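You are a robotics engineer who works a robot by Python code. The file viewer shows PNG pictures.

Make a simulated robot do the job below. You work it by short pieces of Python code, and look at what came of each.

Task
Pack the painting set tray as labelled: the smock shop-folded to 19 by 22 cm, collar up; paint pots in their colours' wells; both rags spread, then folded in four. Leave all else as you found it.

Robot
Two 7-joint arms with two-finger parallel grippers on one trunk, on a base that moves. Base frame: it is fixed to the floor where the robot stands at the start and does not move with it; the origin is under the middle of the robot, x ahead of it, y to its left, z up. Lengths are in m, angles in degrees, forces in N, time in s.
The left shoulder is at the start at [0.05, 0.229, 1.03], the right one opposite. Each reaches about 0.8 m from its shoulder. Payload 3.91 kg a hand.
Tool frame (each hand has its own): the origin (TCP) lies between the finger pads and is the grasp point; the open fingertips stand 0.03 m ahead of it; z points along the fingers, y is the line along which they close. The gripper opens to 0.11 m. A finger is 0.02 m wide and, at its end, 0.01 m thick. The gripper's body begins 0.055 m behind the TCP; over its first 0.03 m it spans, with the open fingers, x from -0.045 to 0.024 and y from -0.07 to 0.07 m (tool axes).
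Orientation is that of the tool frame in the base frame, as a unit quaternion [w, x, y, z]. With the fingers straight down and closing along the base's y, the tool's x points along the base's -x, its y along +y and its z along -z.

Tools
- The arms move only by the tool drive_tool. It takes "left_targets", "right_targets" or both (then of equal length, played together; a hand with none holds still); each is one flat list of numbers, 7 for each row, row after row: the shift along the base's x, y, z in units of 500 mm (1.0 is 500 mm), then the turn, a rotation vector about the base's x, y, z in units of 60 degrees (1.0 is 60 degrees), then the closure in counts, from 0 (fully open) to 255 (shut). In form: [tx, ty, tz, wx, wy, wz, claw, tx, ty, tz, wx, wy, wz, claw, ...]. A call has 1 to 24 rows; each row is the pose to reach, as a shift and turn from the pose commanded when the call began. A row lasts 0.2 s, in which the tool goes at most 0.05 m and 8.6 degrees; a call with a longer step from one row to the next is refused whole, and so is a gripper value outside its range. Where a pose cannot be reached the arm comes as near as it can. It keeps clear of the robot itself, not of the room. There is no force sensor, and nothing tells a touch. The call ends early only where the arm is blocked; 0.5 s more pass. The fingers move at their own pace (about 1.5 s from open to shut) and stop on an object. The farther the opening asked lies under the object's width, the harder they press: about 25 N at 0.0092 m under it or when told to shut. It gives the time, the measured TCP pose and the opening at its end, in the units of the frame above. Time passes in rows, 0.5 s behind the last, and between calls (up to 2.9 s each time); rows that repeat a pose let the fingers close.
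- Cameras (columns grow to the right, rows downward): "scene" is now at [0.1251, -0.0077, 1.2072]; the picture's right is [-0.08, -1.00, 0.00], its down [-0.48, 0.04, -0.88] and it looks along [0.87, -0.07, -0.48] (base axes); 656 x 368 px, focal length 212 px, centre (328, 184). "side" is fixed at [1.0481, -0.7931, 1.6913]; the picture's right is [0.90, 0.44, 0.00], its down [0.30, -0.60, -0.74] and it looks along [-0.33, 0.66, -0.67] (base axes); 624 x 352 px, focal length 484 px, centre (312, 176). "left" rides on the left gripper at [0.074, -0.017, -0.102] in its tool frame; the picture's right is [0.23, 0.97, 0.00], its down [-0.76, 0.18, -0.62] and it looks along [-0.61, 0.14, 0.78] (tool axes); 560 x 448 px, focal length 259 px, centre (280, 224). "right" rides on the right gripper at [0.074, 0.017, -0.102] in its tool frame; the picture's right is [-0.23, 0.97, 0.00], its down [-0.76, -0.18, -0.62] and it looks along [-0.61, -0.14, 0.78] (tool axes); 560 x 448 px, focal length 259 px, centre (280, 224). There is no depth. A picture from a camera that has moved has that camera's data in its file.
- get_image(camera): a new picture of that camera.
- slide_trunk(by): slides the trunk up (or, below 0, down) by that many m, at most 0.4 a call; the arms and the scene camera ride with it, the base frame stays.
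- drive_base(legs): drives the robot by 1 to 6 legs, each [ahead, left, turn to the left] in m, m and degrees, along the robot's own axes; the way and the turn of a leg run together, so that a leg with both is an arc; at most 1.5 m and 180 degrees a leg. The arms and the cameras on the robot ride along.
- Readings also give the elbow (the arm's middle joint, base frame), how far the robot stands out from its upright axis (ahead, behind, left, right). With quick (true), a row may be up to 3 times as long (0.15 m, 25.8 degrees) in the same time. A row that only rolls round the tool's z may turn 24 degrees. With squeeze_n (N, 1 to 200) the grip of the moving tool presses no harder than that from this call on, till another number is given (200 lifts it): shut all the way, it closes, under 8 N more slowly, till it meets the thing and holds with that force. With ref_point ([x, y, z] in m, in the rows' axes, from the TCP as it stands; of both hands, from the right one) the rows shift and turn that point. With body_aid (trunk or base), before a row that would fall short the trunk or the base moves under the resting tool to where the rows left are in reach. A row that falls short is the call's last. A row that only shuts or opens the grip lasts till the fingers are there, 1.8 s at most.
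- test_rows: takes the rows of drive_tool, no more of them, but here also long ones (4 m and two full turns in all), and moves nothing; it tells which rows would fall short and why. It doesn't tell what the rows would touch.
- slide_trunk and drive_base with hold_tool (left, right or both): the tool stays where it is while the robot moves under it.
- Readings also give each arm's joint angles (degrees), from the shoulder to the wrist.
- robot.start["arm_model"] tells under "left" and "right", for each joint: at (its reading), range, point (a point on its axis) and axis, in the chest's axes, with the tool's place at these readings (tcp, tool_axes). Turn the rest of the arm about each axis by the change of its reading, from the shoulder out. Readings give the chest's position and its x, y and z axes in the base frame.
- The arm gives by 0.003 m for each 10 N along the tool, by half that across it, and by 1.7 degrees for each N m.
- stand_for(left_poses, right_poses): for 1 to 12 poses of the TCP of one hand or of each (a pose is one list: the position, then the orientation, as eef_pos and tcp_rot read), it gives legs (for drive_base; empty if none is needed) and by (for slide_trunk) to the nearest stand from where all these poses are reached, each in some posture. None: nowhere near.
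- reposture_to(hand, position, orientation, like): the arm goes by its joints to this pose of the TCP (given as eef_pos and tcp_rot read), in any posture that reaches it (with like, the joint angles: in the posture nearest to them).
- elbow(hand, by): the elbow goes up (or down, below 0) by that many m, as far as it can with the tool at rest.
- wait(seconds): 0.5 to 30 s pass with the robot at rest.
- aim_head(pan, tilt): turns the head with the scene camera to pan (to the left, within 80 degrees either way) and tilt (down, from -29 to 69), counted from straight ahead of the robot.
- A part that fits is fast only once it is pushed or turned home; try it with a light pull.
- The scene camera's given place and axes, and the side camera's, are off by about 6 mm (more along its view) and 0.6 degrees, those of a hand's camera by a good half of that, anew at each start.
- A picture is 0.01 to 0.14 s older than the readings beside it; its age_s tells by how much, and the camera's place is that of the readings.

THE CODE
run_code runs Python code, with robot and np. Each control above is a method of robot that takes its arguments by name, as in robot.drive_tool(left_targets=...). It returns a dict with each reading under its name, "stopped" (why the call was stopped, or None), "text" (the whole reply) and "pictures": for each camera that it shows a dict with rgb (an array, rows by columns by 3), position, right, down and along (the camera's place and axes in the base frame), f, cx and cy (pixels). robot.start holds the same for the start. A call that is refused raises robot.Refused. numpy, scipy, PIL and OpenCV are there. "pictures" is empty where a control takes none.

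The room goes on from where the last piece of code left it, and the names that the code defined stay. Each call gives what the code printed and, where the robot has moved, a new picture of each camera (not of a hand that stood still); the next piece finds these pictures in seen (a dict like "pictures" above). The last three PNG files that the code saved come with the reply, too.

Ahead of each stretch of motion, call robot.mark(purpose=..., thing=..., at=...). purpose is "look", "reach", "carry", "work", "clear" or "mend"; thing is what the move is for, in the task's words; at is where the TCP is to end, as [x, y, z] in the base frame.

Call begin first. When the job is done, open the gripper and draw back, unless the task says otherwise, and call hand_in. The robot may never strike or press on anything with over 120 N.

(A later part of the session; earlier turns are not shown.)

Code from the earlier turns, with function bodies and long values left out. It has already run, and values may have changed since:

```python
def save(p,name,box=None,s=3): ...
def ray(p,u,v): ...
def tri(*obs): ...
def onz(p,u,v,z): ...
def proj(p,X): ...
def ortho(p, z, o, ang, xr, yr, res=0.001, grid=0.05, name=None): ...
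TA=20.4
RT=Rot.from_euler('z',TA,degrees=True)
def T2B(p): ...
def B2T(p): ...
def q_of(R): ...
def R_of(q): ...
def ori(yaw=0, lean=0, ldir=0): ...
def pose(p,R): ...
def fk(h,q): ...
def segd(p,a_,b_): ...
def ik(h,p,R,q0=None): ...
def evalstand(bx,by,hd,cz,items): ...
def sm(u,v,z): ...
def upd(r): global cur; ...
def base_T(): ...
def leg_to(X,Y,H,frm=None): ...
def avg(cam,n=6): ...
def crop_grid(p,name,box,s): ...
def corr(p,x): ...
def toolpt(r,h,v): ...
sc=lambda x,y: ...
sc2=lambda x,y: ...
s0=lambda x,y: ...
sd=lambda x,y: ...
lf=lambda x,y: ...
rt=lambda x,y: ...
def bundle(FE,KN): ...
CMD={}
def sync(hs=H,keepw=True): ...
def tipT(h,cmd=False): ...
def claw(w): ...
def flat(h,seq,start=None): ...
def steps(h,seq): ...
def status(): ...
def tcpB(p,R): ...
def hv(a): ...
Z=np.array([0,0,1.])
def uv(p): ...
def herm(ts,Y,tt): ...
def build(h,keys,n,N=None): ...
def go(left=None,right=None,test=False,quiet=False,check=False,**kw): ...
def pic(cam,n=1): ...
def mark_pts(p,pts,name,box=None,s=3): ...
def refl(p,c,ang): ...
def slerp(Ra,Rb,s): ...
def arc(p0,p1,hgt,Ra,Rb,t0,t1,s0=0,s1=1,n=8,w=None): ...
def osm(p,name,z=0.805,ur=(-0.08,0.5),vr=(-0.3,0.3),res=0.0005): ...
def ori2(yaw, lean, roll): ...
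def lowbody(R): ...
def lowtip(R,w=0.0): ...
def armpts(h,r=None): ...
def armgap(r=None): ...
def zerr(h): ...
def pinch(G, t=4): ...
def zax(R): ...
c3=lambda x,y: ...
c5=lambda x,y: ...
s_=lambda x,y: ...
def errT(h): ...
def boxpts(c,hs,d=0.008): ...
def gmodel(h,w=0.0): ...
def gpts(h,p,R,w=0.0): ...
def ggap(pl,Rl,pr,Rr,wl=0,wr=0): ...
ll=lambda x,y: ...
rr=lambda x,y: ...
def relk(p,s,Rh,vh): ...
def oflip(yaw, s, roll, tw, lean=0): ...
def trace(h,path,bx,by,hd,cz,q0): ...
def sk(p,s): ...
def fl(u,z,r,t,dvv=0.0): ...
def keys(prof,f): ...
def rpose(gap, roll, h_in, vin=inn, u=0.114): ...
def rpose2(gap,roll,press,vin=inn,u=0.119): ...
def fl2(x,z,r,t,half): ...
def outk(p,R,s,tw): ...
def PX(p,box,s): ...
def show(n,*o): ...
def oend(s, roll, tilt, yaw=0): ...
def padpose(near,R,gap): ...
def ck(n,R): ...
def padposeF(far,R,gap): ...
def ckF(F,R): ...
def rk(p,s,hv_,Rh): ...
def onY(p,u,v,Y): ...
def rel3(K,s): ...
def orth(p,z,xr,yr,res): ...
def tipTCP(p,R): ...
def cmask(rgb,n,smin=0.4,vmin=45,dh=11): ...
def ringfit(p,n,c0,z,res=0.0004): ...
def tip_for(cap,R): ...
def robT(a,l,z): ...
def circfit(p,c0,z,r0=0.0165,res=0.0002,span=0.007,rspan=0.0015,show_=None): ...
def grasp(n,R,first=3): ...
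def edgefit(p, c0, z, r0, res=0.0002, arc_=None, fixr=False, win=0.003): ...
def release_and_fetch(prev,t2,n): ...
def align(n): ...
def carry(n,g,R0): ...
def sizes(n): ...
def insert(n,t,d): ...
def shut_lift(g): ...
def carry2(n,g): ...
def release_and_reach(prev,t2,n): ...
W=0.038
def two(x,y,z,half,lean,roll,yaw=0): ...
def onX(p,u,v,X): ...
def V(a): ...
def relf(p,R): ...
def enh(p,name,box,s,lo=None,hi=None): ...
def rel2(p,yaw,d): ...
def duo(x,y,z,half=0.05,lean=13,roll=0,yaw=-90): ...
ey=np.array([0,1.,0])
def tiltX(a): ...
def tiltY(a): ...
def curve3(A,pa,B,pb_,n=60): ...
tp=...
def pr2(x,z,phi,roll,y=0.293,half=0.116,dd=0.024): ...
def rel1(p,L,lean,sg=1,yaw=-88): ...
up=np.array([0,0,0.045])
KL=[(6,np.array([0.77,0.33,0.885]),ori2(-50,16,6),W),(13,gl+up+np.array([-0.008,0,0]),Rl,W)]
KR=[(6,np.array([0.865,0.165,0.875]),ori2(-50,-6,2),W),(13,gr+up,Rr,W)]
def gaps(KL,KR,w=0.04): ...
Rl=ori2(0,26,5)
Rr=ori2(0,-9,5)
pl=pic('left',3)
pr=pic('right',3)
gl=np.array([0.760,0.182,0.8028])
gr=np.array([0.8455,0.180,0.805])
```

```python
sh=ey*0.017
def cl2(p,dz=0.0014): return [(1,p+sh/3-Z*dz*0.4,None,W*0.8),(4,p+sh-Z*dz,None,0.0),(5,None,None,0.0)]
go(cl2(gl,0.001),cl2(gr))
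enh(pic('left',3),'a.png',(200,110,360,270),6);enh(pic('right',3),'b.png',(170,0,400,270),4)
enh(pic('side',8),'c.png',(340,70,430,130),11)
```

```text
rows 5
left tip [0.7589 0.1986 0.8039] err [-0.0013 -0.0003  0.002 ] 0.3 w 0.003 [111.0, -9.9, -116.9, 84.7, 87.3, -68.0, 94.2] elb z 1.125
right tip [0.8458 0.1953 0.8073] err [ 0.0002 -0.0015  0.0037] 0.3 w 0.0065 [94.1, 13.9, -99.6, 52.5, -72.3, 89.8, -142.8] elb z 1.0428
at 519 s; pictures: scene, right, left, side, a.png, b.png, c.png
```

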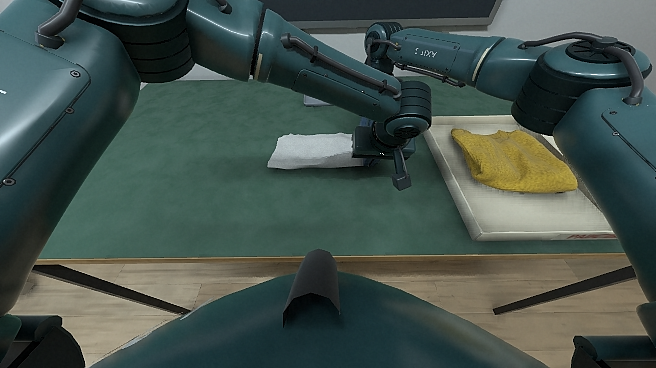

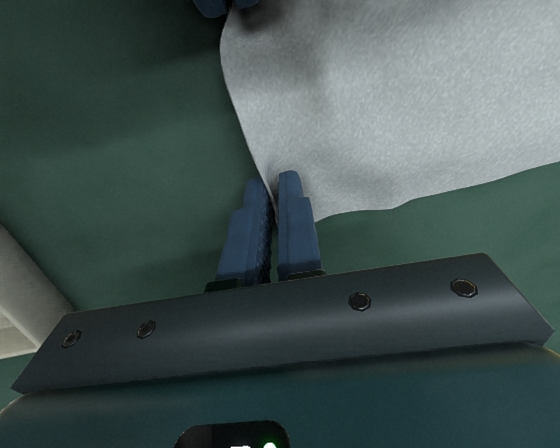

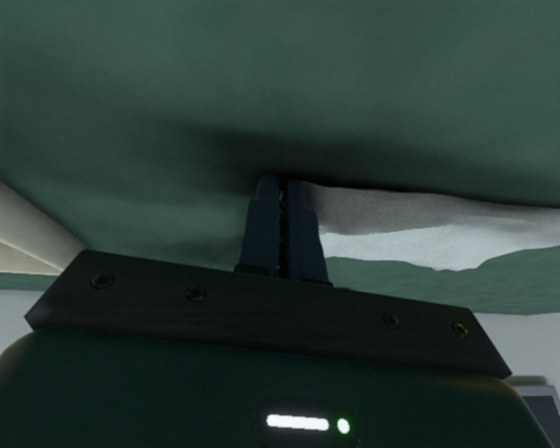

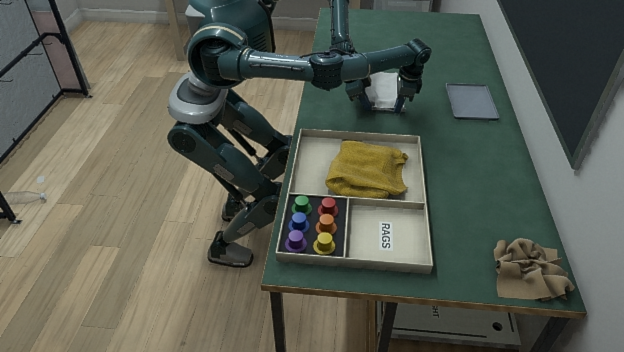

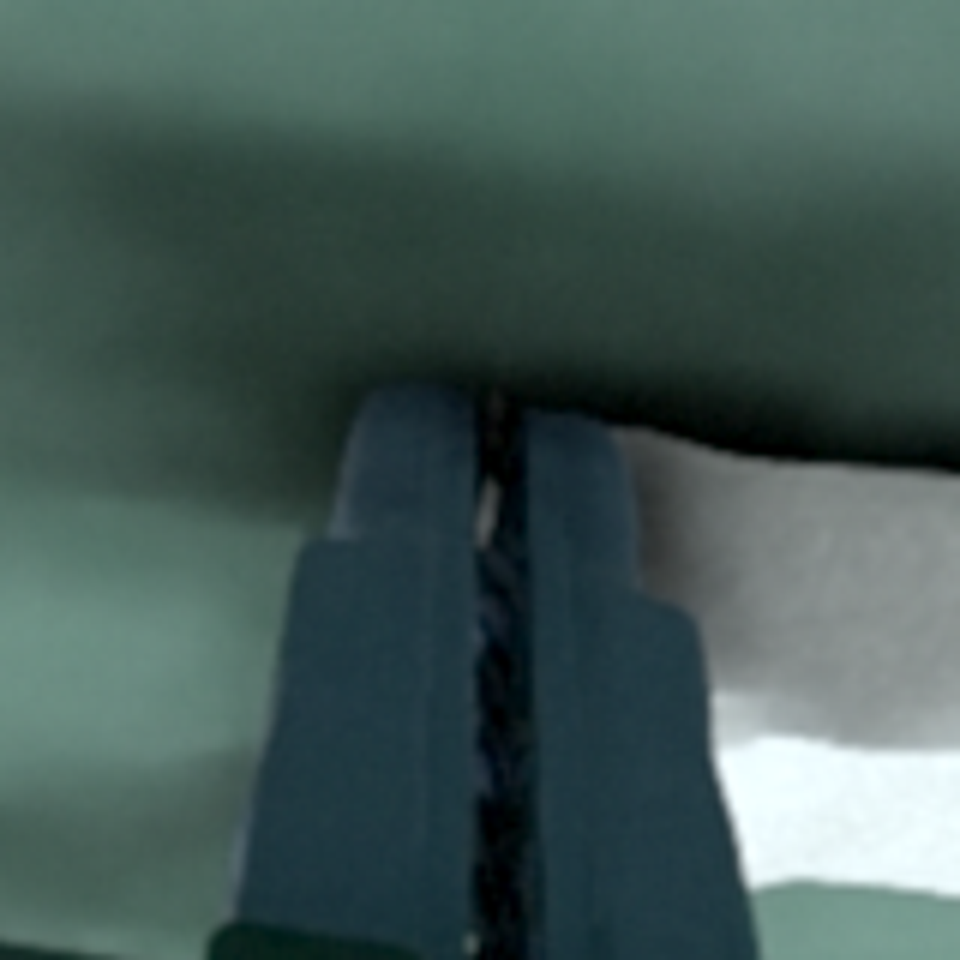

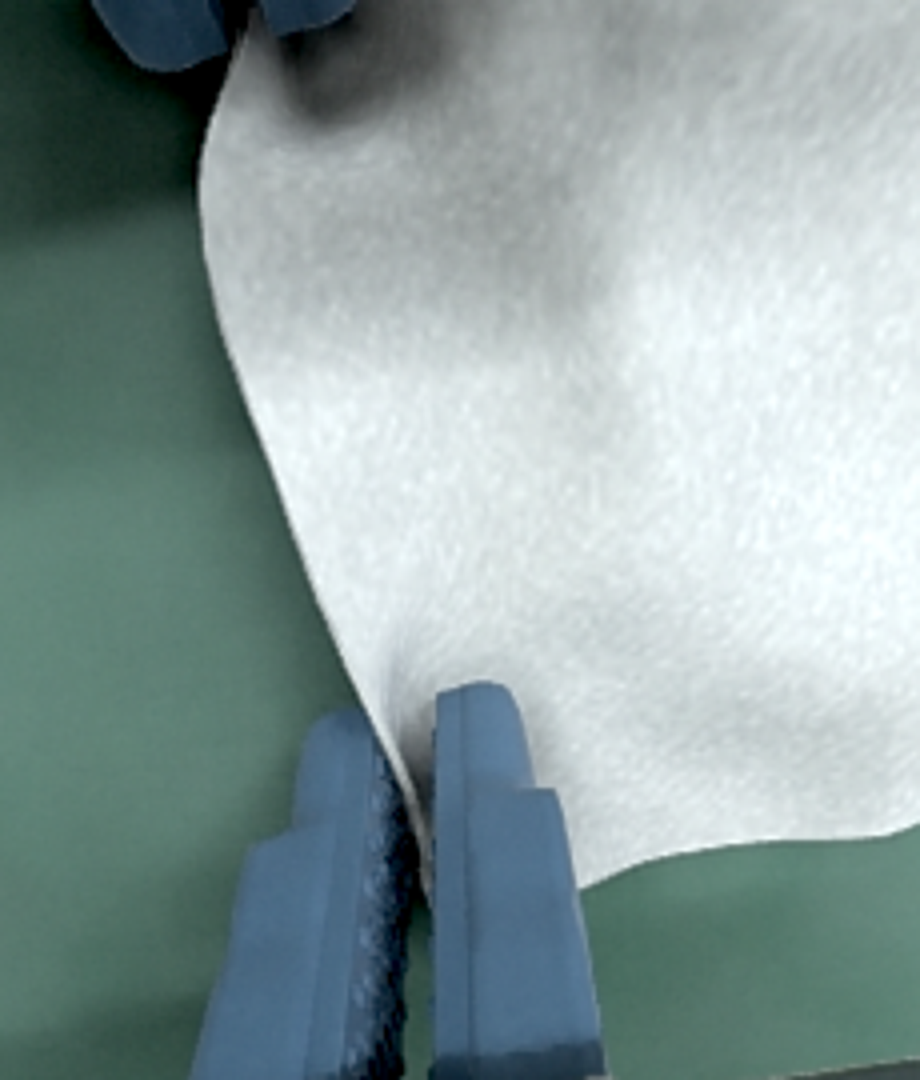

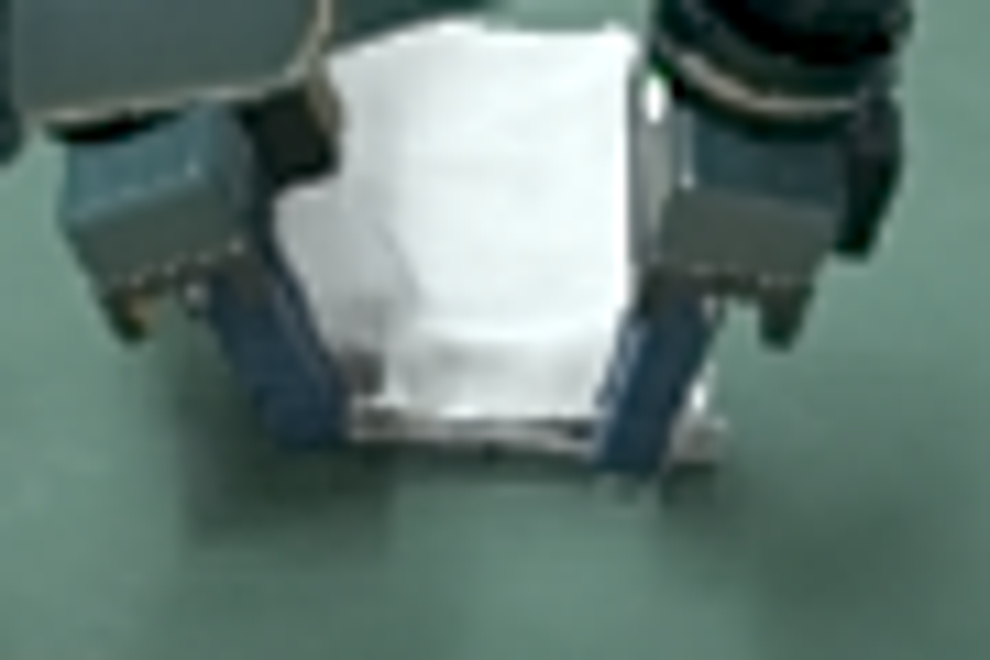

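```python
def pair(x,y,z,yaw,roll,half=0.0435,ll=26,lr=-9,dz=0.0035):
    a=np.radians(yaw);h=np.array([np.cos(a),np.sin(a),0]);c=np.array([x,y,z])
    return (c-h*half,ori2(yaw,ll,roll)),(c+h*half+Z*dz,ori2(yaw,lr,roll))
KL,KR=keys([(4,0.80,0.215,0.885,-6,6)],pair)
robot.mark(purpose='carry',thing='white rag',at=tcpB(KR[-1][1],KR[-1][2]))
go(KL,KR,check=True)
enh(pic('left',3),'a.png',(180,60,480,290),4);enh(pic('right',3),'b.png',(170,0,450,270),4)
enh(pic('side',8),'c.png',(340,50,430,125),11)
```

```text
rows 4
left tip [0.7563 0.2197 0.8855] err [-0.0005  0.0001  0.0005] 0.3 w 0.0022 [119.5, -2.5, -110.8, 90.0, 93.3, -71.9, 83.7] elb z 1.1712
right tip [0.8428 0.2103 0.8889] err [-0.0005 -0.0002  0.0004] 0.3 w 0.0022 [101.9, 13.1, -98.3, 52.0, -66.9, 94.9, -135.6] elb z 1.086
at 520 s; pictures: scene, right, left, side, a.png, b.png, c.png
```

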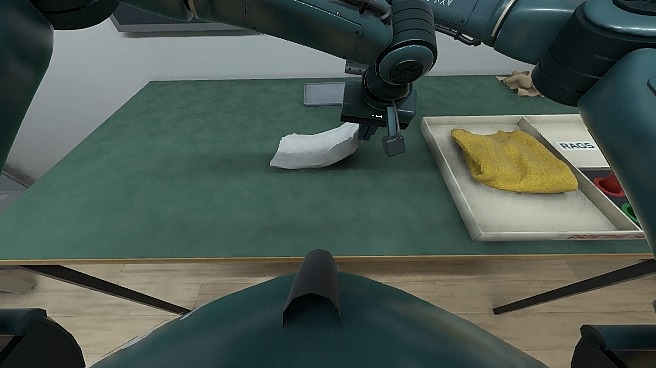

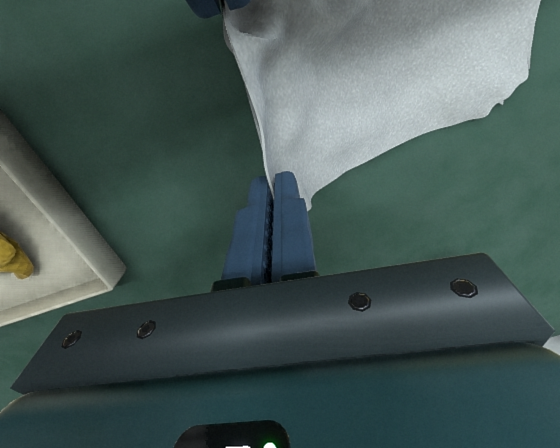

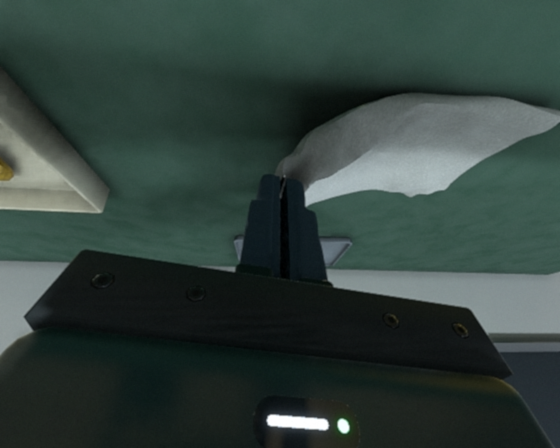

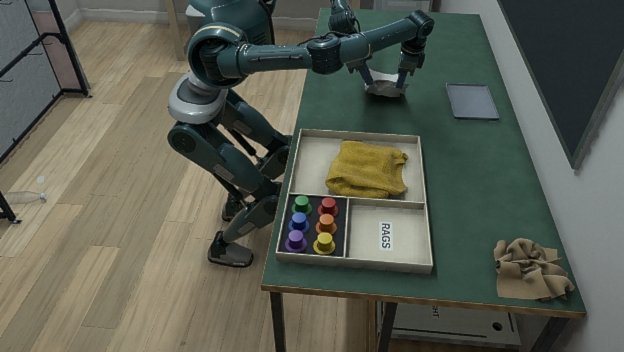

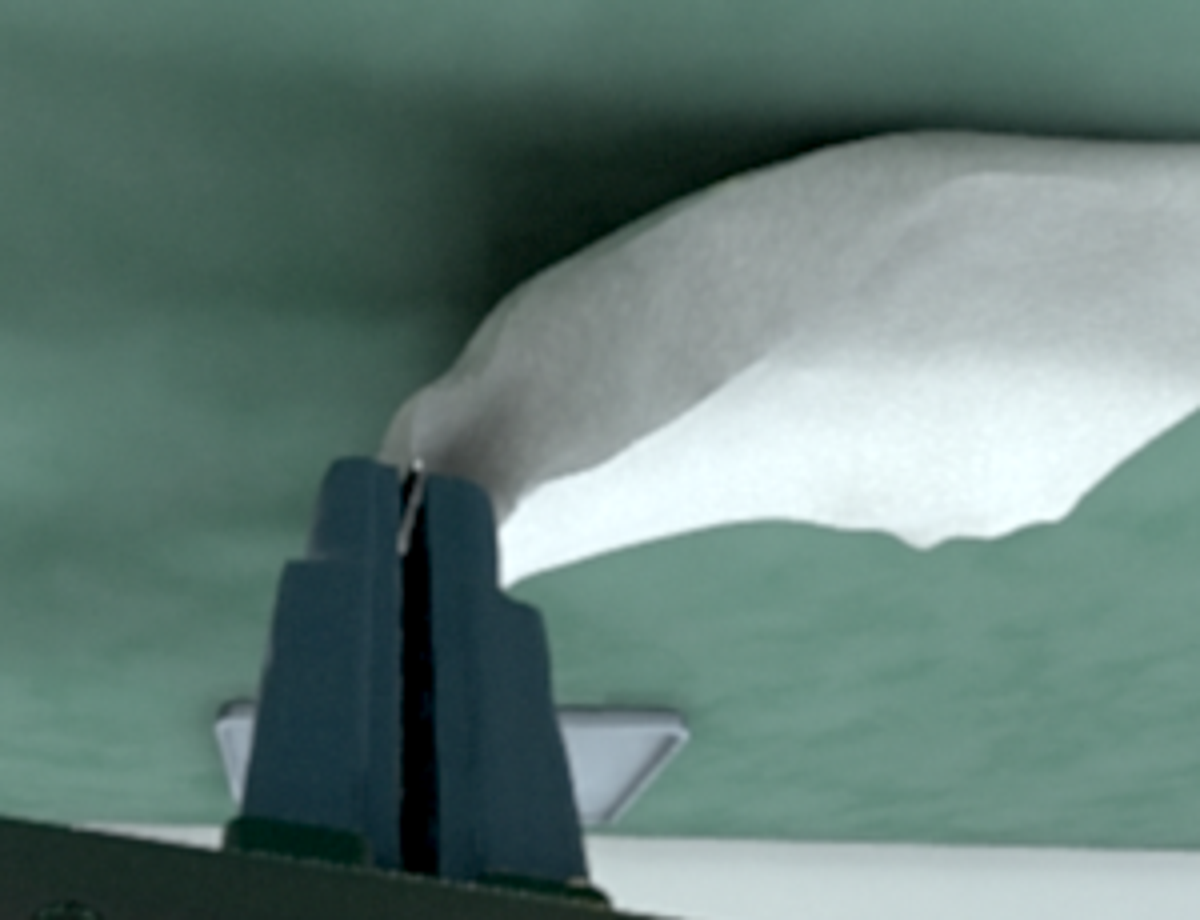

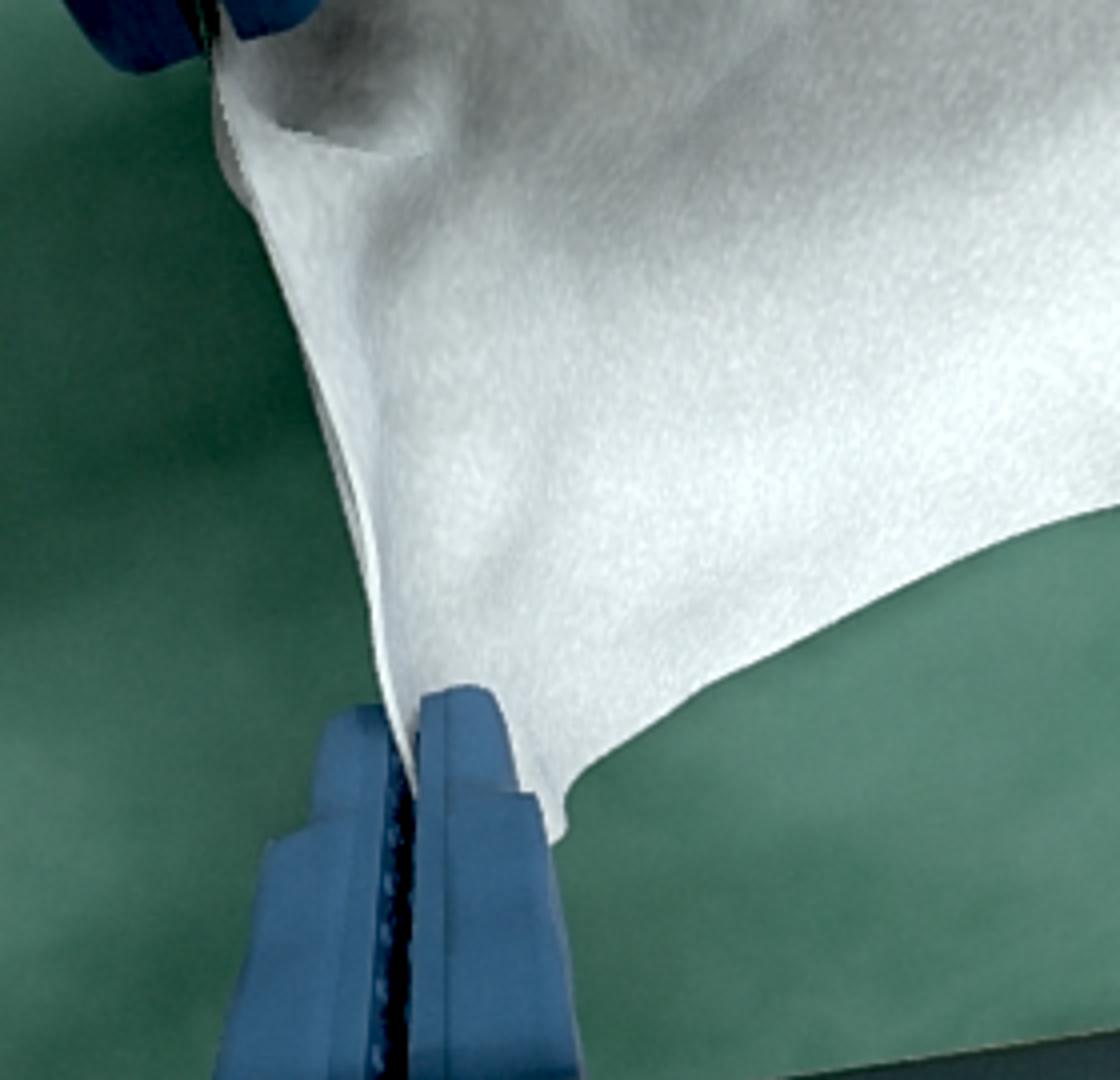

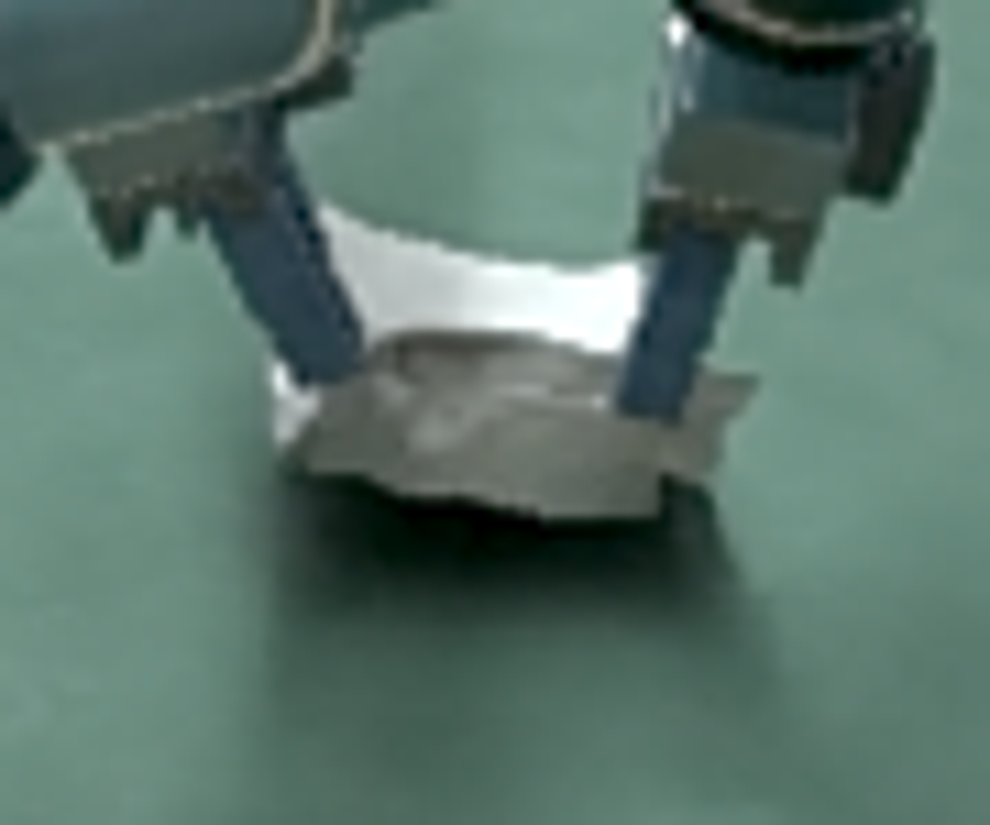

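```python
p=tipT('right',1);Rr=CMD['right'][1]
pn=p+np.array([0,0.003,-0.021])
robot.mark(purpose='mend',thing='white rag',at=tcpB(pn,Rr))
go(None,[(1,p,None,0.012),(2,p+np.array([0,-0.001,-0.003]),None,0.022),(5,pn,None,0.022)])
enh(pic('right',3),'b.png',(170,0,450,270),4)
enh(pic('side',8),'c.png',(340,50,430,125),11)
```

```text
rows 5
left tip [0.7563 0.2197 0.8854] err [-0.0005  0.0002  0.0004] 0.2 w 0.0022 [119.5, -2.4, -110.8, 90.2, 93.2, -71.7, 83.3] elb z 1.1711
right tip [0.8429 0.2135 0.8676] err [-0.0004 -0.      0.0001] 0.3 w 0.0222 [100.0, 13.1, -98.7, 52.9, -67.8, 92.8, -135.3] elb z 1.0759
at 522 s; pictures: scene, right, side, b.png, c.png
```

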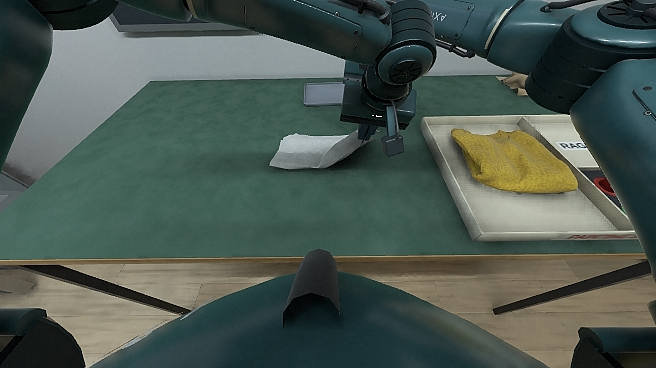

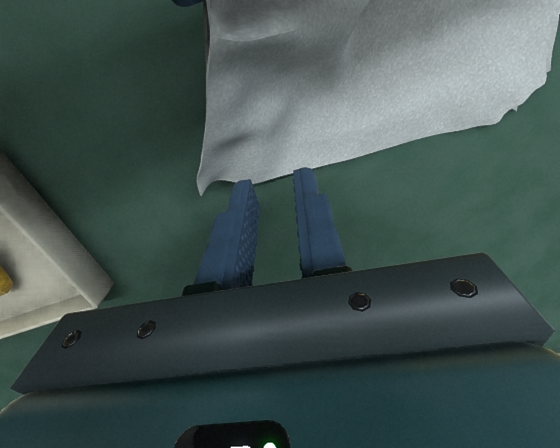

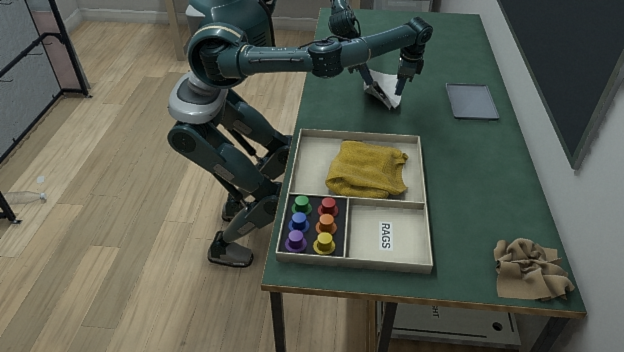

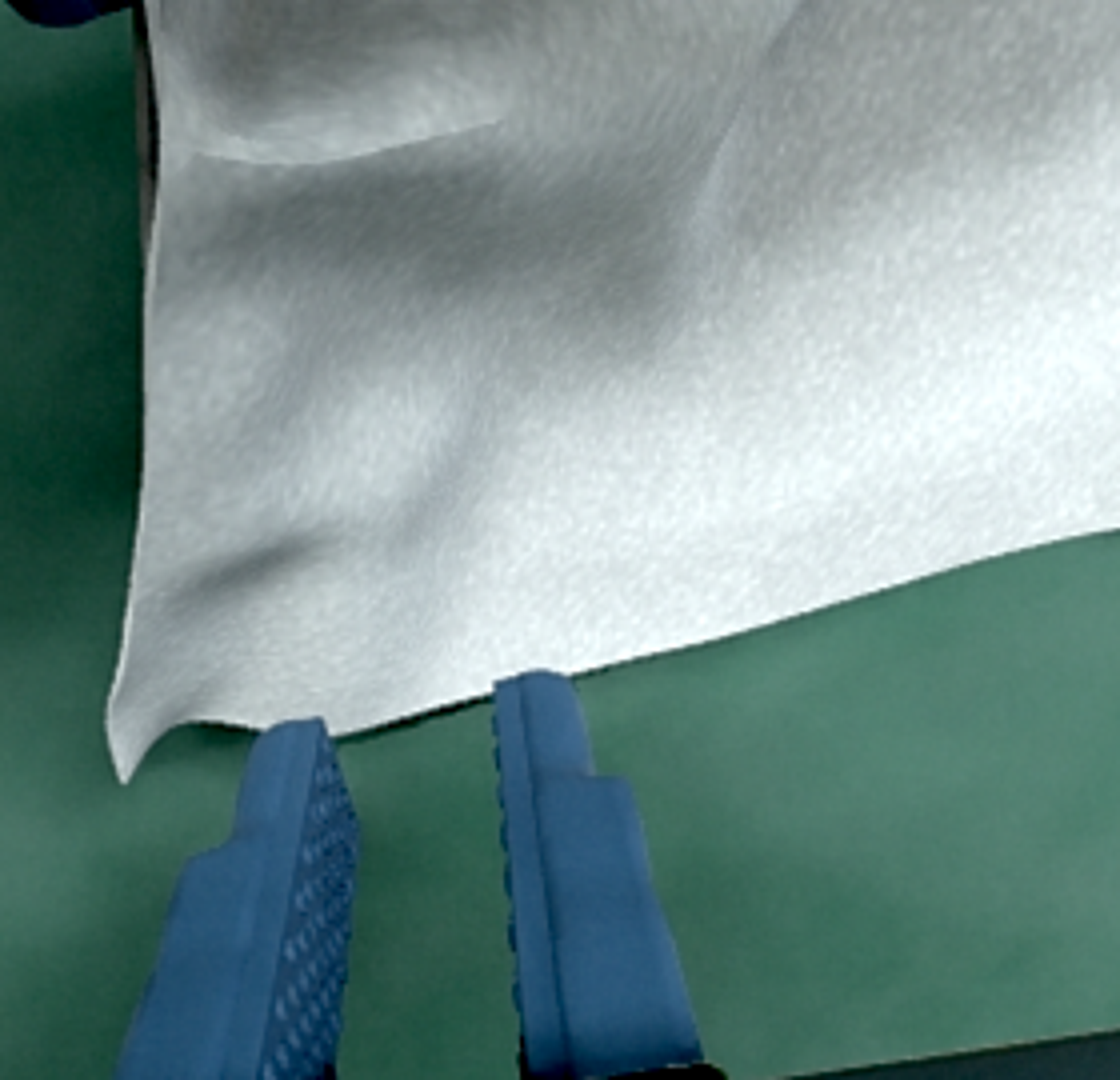

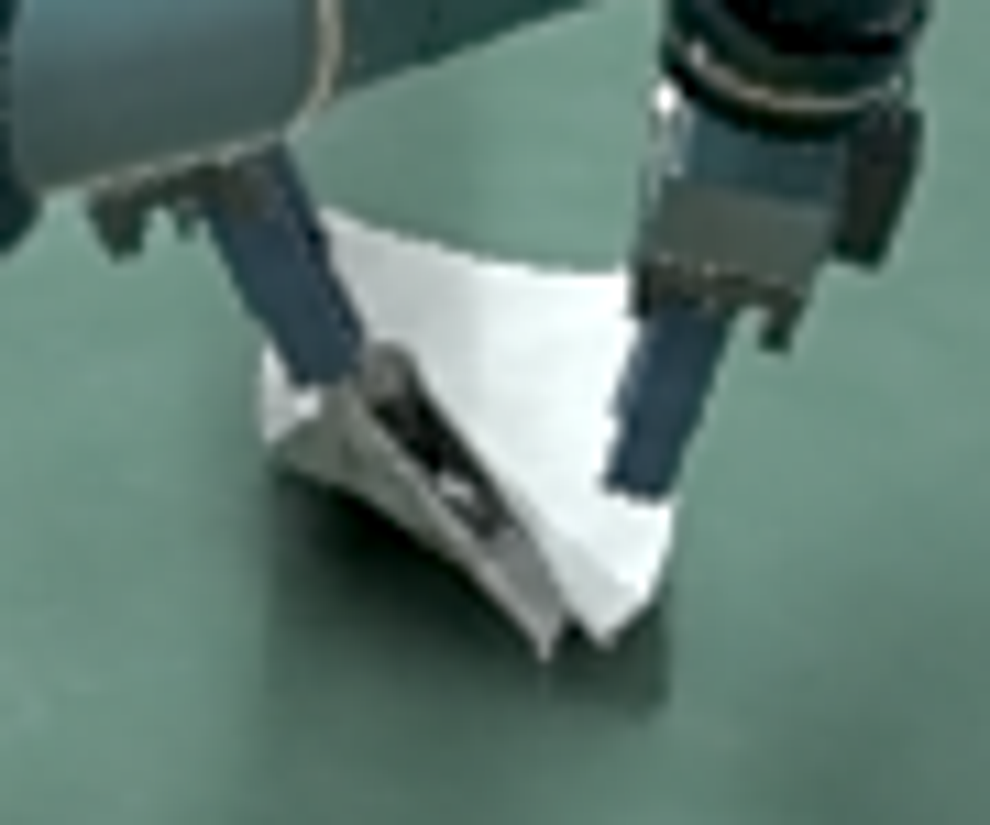

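```python
pr=pic('right',3);pd=pic('side',8)
R3=PX(pr,(170,0,450,270),4);D3=PX(pd,(340,50,430,125),11)
show('B',R3(125,783),D3(605,645))
for z in(0.803,0.81,0.82): print(z,np.round(B2T(onz(*D3(545,657),z)),3),np.round(B2T(onz(*D3(605,645),z)),3),np.round(B2T(onz(*R3(125,783),z)),3))
ortho(pic('scene',4),0.803,(0,0),TA,(0.65,0.95),(0.08,0.52),0.0005,0.05,'c.png');
```

```text
B [0.8381 0.1623 0.8363] [0.0033, 0.0033]
0.803 [0.822 0.202 0.803] [0.84  0.21  0.803] [0.851 0.15  0.803]
0.81 [0.821 0.192 0.81 ] [0.839 0.2   0.81 ] [0.849 0.153 0.81 ]
0.82 [0.82  0.177 0.82 ] [0.837 0.185 0.82 ] [0.846 0.156 0.82 ]
at 522 s; pictures: c.png
```

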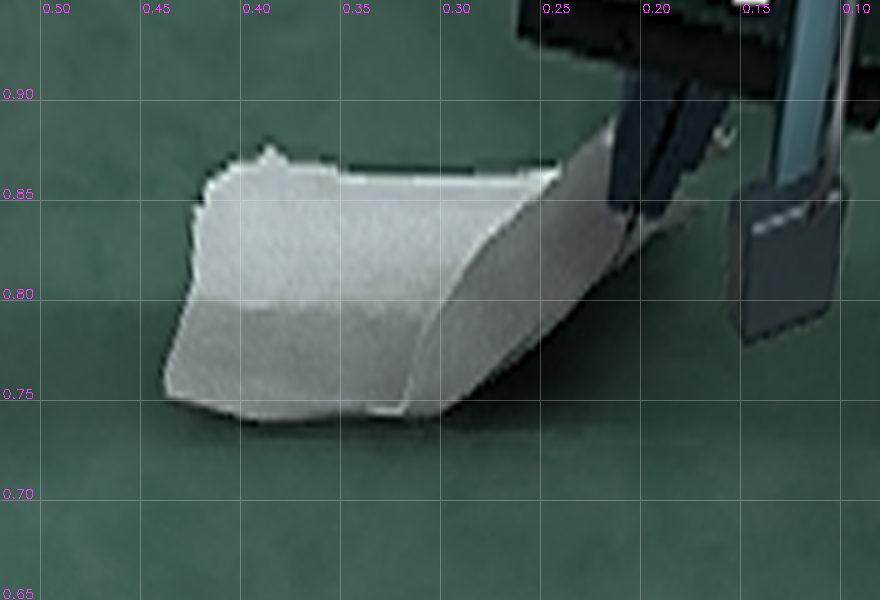

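```python
pl=pic('left',6);ps=pic('scene',10)
bl=(170,80,400,270);enh(pl,'a.png',bl,5)
bs=(335,110,395,165);enh(ps,'b.png',bs,16)
```

```text
at 522 s; pictures: a.png, b.png
```

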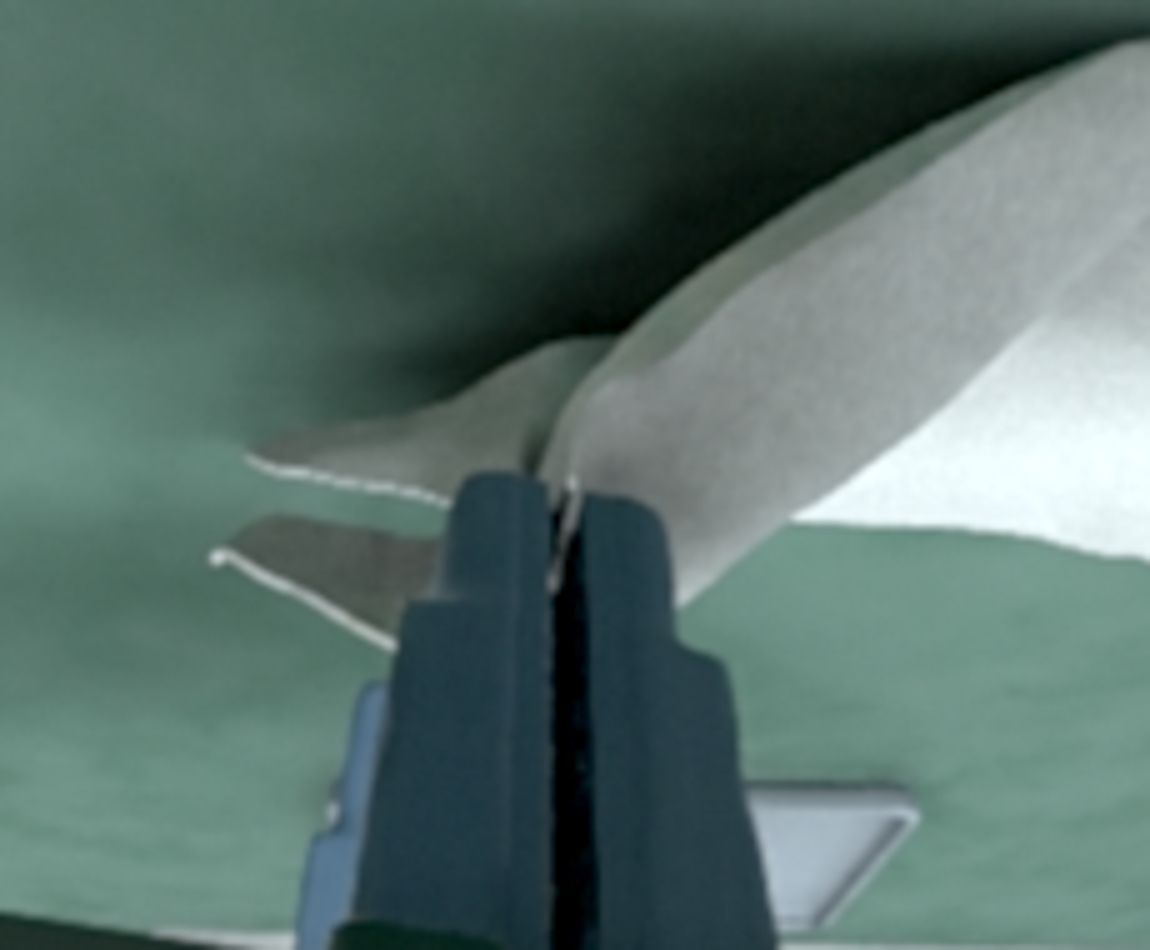

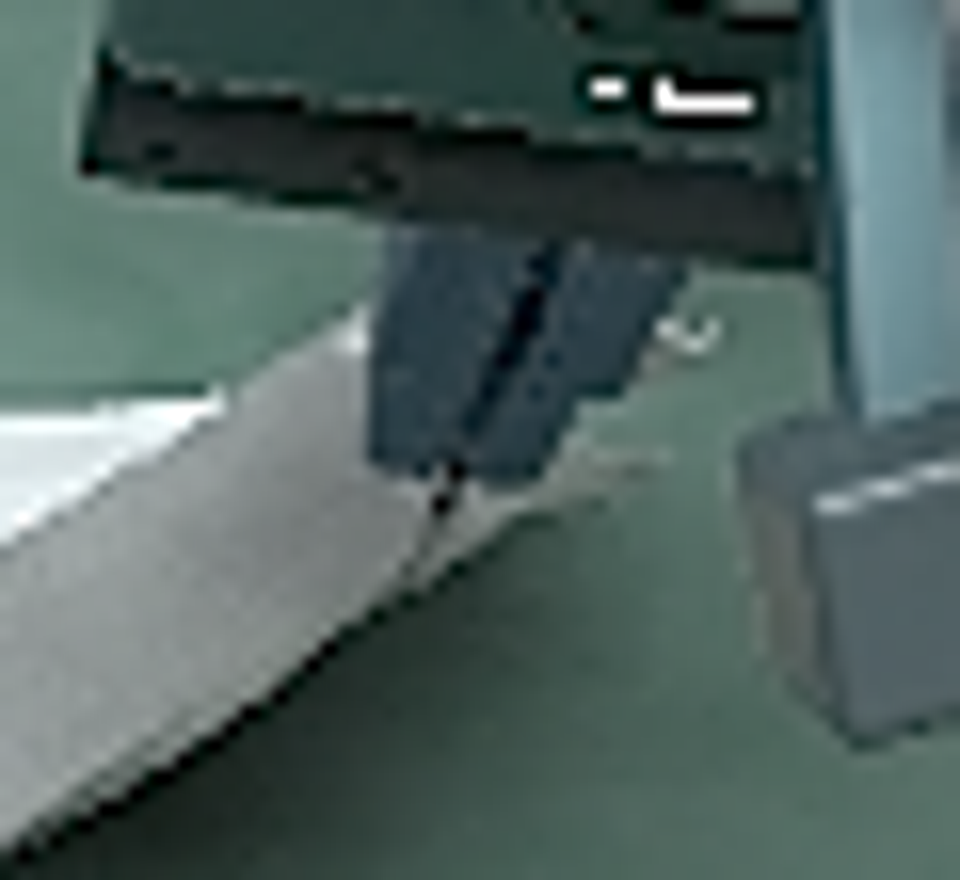

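```python
L3=PX(pl,bl,5);S3=PX(ps,bs,16)
Dp=show('D',L3(246,458),D3(545,657));show('D s',L3(246,458),D3(545,657),S3(672,460))
Bp=show('B',L3(212,557),D3(605,645),R3(125,783))
print('D edge');ED=curve3(L3,[(300,475),(370,485),(445,502)],D3,[(545,657),(500,580),(440,490),(360,395)])
print('B edge');EB=curve3(L3,[(260,577),(330,612),(395,645)],D3,[(605,645),(565,600),(500,490),(440,400),(400,345)])
print('D far edge');ED2=curve3(L3,[(330,428),(430,405),(560,340)],D3,[(545,657),(575,620),(620,590),(660,540)])
print('B far');EB2=curve3(R3,[(190,722),(330,737),(560,678)],D3,[(605,645),(650,600),(668,540),(672,490),(660,400)])
```

```text
D [0.8204 0.1709 0.826 ] [0.0019, 0.0019]
D s [0.8209 0.1724 0.8255] [0.002, 0.0025, 0.0019]
B [0.8383 0.1633 0.8367] [0.0015, 0.0038, 0.003]
D edge
(300, 475) [495. 572.] [0.8031 0.1839 0.8433] [0.0, 0.0]
(370, 485) [462. 523.] [0.793  0.1957 0.8516] [0.0, 0.0]
(445, 502) [418. 464.] [0.7793 0.2071 0.8632] [0.0, 0.0]
B edge
(260, 577) [532. 545.] [0.8124 0.1779 0.857 ] [0.0, 0.0]
(330, 612) [493. 479.] [0.7999 0.1907 0.8699] [0.0001, 0.0001]
(395, 645) [455. 423.] [0.7883 0.201  0.8812] [0.0, 0.0]
D far edge
(330, 428) [555. 645.] [0.823  0.1857 0.8186] [0.0, 0.0]
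(430, 405) [561. 637.] [0.8261 0.2035 0.8095] [0.0001, 0.0001]
(560, 340) [557. 642.] [0.8273 0.2282 0.791 ] [0.0, 0.0]
B far
(190, 722) [610. 640.] [0.8374 0.1749 0.8287] [0.0, 0.0]
(330, 737) [647. 603.] [0.8486 0.1964 0.8277] [0.0, 0.0]
(560, 678) [664. 554.] [0.8559 0.2388 0.8171] [0.0001, 0.0001]
at 522 s; pictures: none, as the robot has not moved
```

```python
Rs=ori2(-30,-30,45);RsT=RT.inv()*Rs
c_=RsT.apply([0,1,0]);c_=c_*np.sign(c_[2]);print(c_,RsT.apply([0,0,1]),RsT.apply([1,0,0]))
G=np.array([0.823,0.195,0.8255]);wo=0.056
cen=G+c_*(wo/2-0.010)
print('low tip',cen[2]+lowtip(Rs,wo),'low body',cen[2]+lowbody(Rs),G[2]+lowbody(Rs), gpts('right',G,Rs,0)[:,2].min(),gpts('right',cen,Rs,wo)[:,2].min())
KR=[(3,np.array([0.845,0.185,0.885]),ori2(-13,-16,18),0.035),(6,cen+np.array([0.003,-0.052,0.018]),ori2(-25,-26,37),0.052),(8,cen+np.array([0,-0.045,0.001]),Rs,wo),(12,cen,Rs,wo)]
gaps([(12,None,None,None)],KR,0.03)
g=gpts('right',cen+np.array([0,-0.045,0]),Rs,wo);print('over tray wall',g[g[:,1]<0.04][:,2].min())
go(None,KR,test=True)
```

```text
[0.3536 0.6124 0.7071] [-0.1268  0.7803 -0.6124] [-0.9268  0.1268  0.3536]
low tip 0.8095900974233027 low body 0.8248722018357447 0.8121442797743869 0.814972706899133 0.8081758838609296
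[(0.09, 0.024), (0.093, 0.035), (0.095, 0.041), (0.096, 0.039), (0.1, 0.042), (0.104, 0.045), (0.105, 0.047), (0.104, 0.046), (0.099, 0.038), (0.093, 0.025), (0.089, 0.015), (0.087, 0.012)]
over tray wall 0.8389682817772935
rows 12 every row is in reach
at 522 s; pictures: scene, side
```

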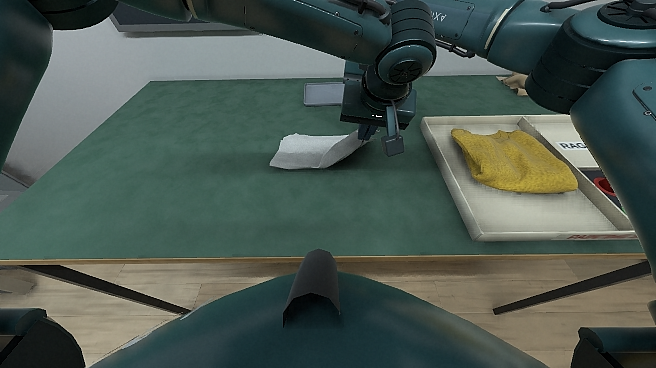

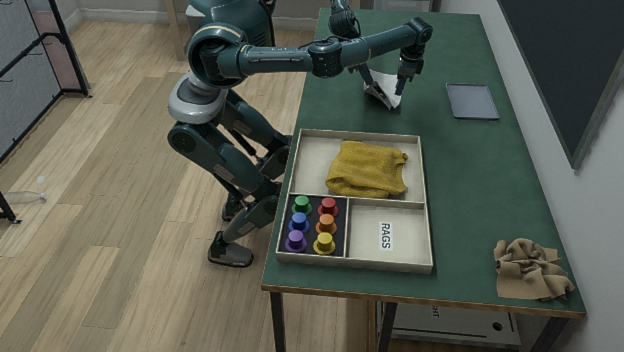

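```python
pl_=tipT('left',1);Rl_=CMD['left'][1]
for yw,ln,rl in[(-30,-30,45),(-30,-35,42),(-25,-30,42),(-25,-35,40),(-20,-28,42),(-20,-32,40),(-35,-40,42)]:
    R=ori2(yw,ln,rl);c=(RT.inv()*R).apply([0,1,0]);c*=np.sign(c[2]);ce=G+c*(wo/2-0.010)
    g=gpts('right',ce+np.array([0,-0.036,0]),R,wo);g2=gpts('right',G,R,0)
    print(yw,ln,rl,'gap open %.3f shut %.3f'%(ggap(pl_,Rl_,ce,R,0,wo),ggap(pl_,Rl_,G,R,0,0)),'wall %.3f %.3f'%(g[g[:,1]<0.042][:,2].min(),g2[g2[:,1]<0.042][:,2].min()),'low %.3f %.3f'%(g[:,2].min(),g2[:,2].min()))
```

```text
-30 -30 45 gap open 0.012 shut 0.017 wall 0.845 0.897 low 0.808 0.815
-30 -35 42 gap open 0.026 shut 0.026 wall 0.843 0.896 low 0.808 0.814
-25 -30 42 gap open 0.019 shut 0.019 wall 0.849 0.906 low 0.809 0.815
-25 -35 40 gap open 0.032 shut 0.032 wall 0.851 0.906 low 0.809 0.815
-20 -28 42 gap open 0.019 shut 0.021 wall 0.858 0.912 low 0.809 0.816
-20 -32 40 gap open 0.030 shut 0.030 wall 0.856 0.914 low 0.809 0.815
-35 -40 42 gap open 0.033 shut 0.033 wall 0.836 0.888 low 0.808 0.808
at 522 s; pictures: none, as the robot has not moved
```

```python
Rs=ori2(-25,-34,41);RsT=RT.inv()*Rs;c_=RsT.apply([0,1,0]);c_=c_*np.sign(c_[2])
cen=G+c_*(wo/2-0.010)
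KR=[(3,np.array([0.845,0.185,0.885]),ori2(-13,-17,17),0.035),(6,cen+np.array([0.003,-0.046,0.018]),ori2(-22,-29,34),0.052),(8,cen+np.array([0,-0.037,0.001]),Rs,wo),(12,cen,Rs,wo)]
robot.mark(purpose='mend',thing='white rag',at=tcpB(cen,Rs))
go(None,KR,check=True)
pl=pic('left',4);bl=(120,80,400,270);enh(pl,'a.png',bl,4)
pr=pic('right',3);enh(pr,'b.png',(130,30,430,290),4)
enh(pic('side',8),'c.png',(340,50,430,125),11)
```

```text
rows 12
left tip [0.7563 0.2197 0.8854] err [-0.0005  0.0002  0.0004] 0.2 w 0.0022 [119.5, -2.4, -110.8, 90.2, 93.2, -71.7, 83.3] elb z 1.1711
right tip [0.8284 0.2076 0.8378] err [-0.0004  0.0004  0.0005] 0.3 w 0.0565 [81.6, 27.4, -82.4, 52.6, -47.1, 85.8, -145.7] elb z 0.9869
at 525 s; pictures: scene, right, side, a.png, b.png, c.png
```

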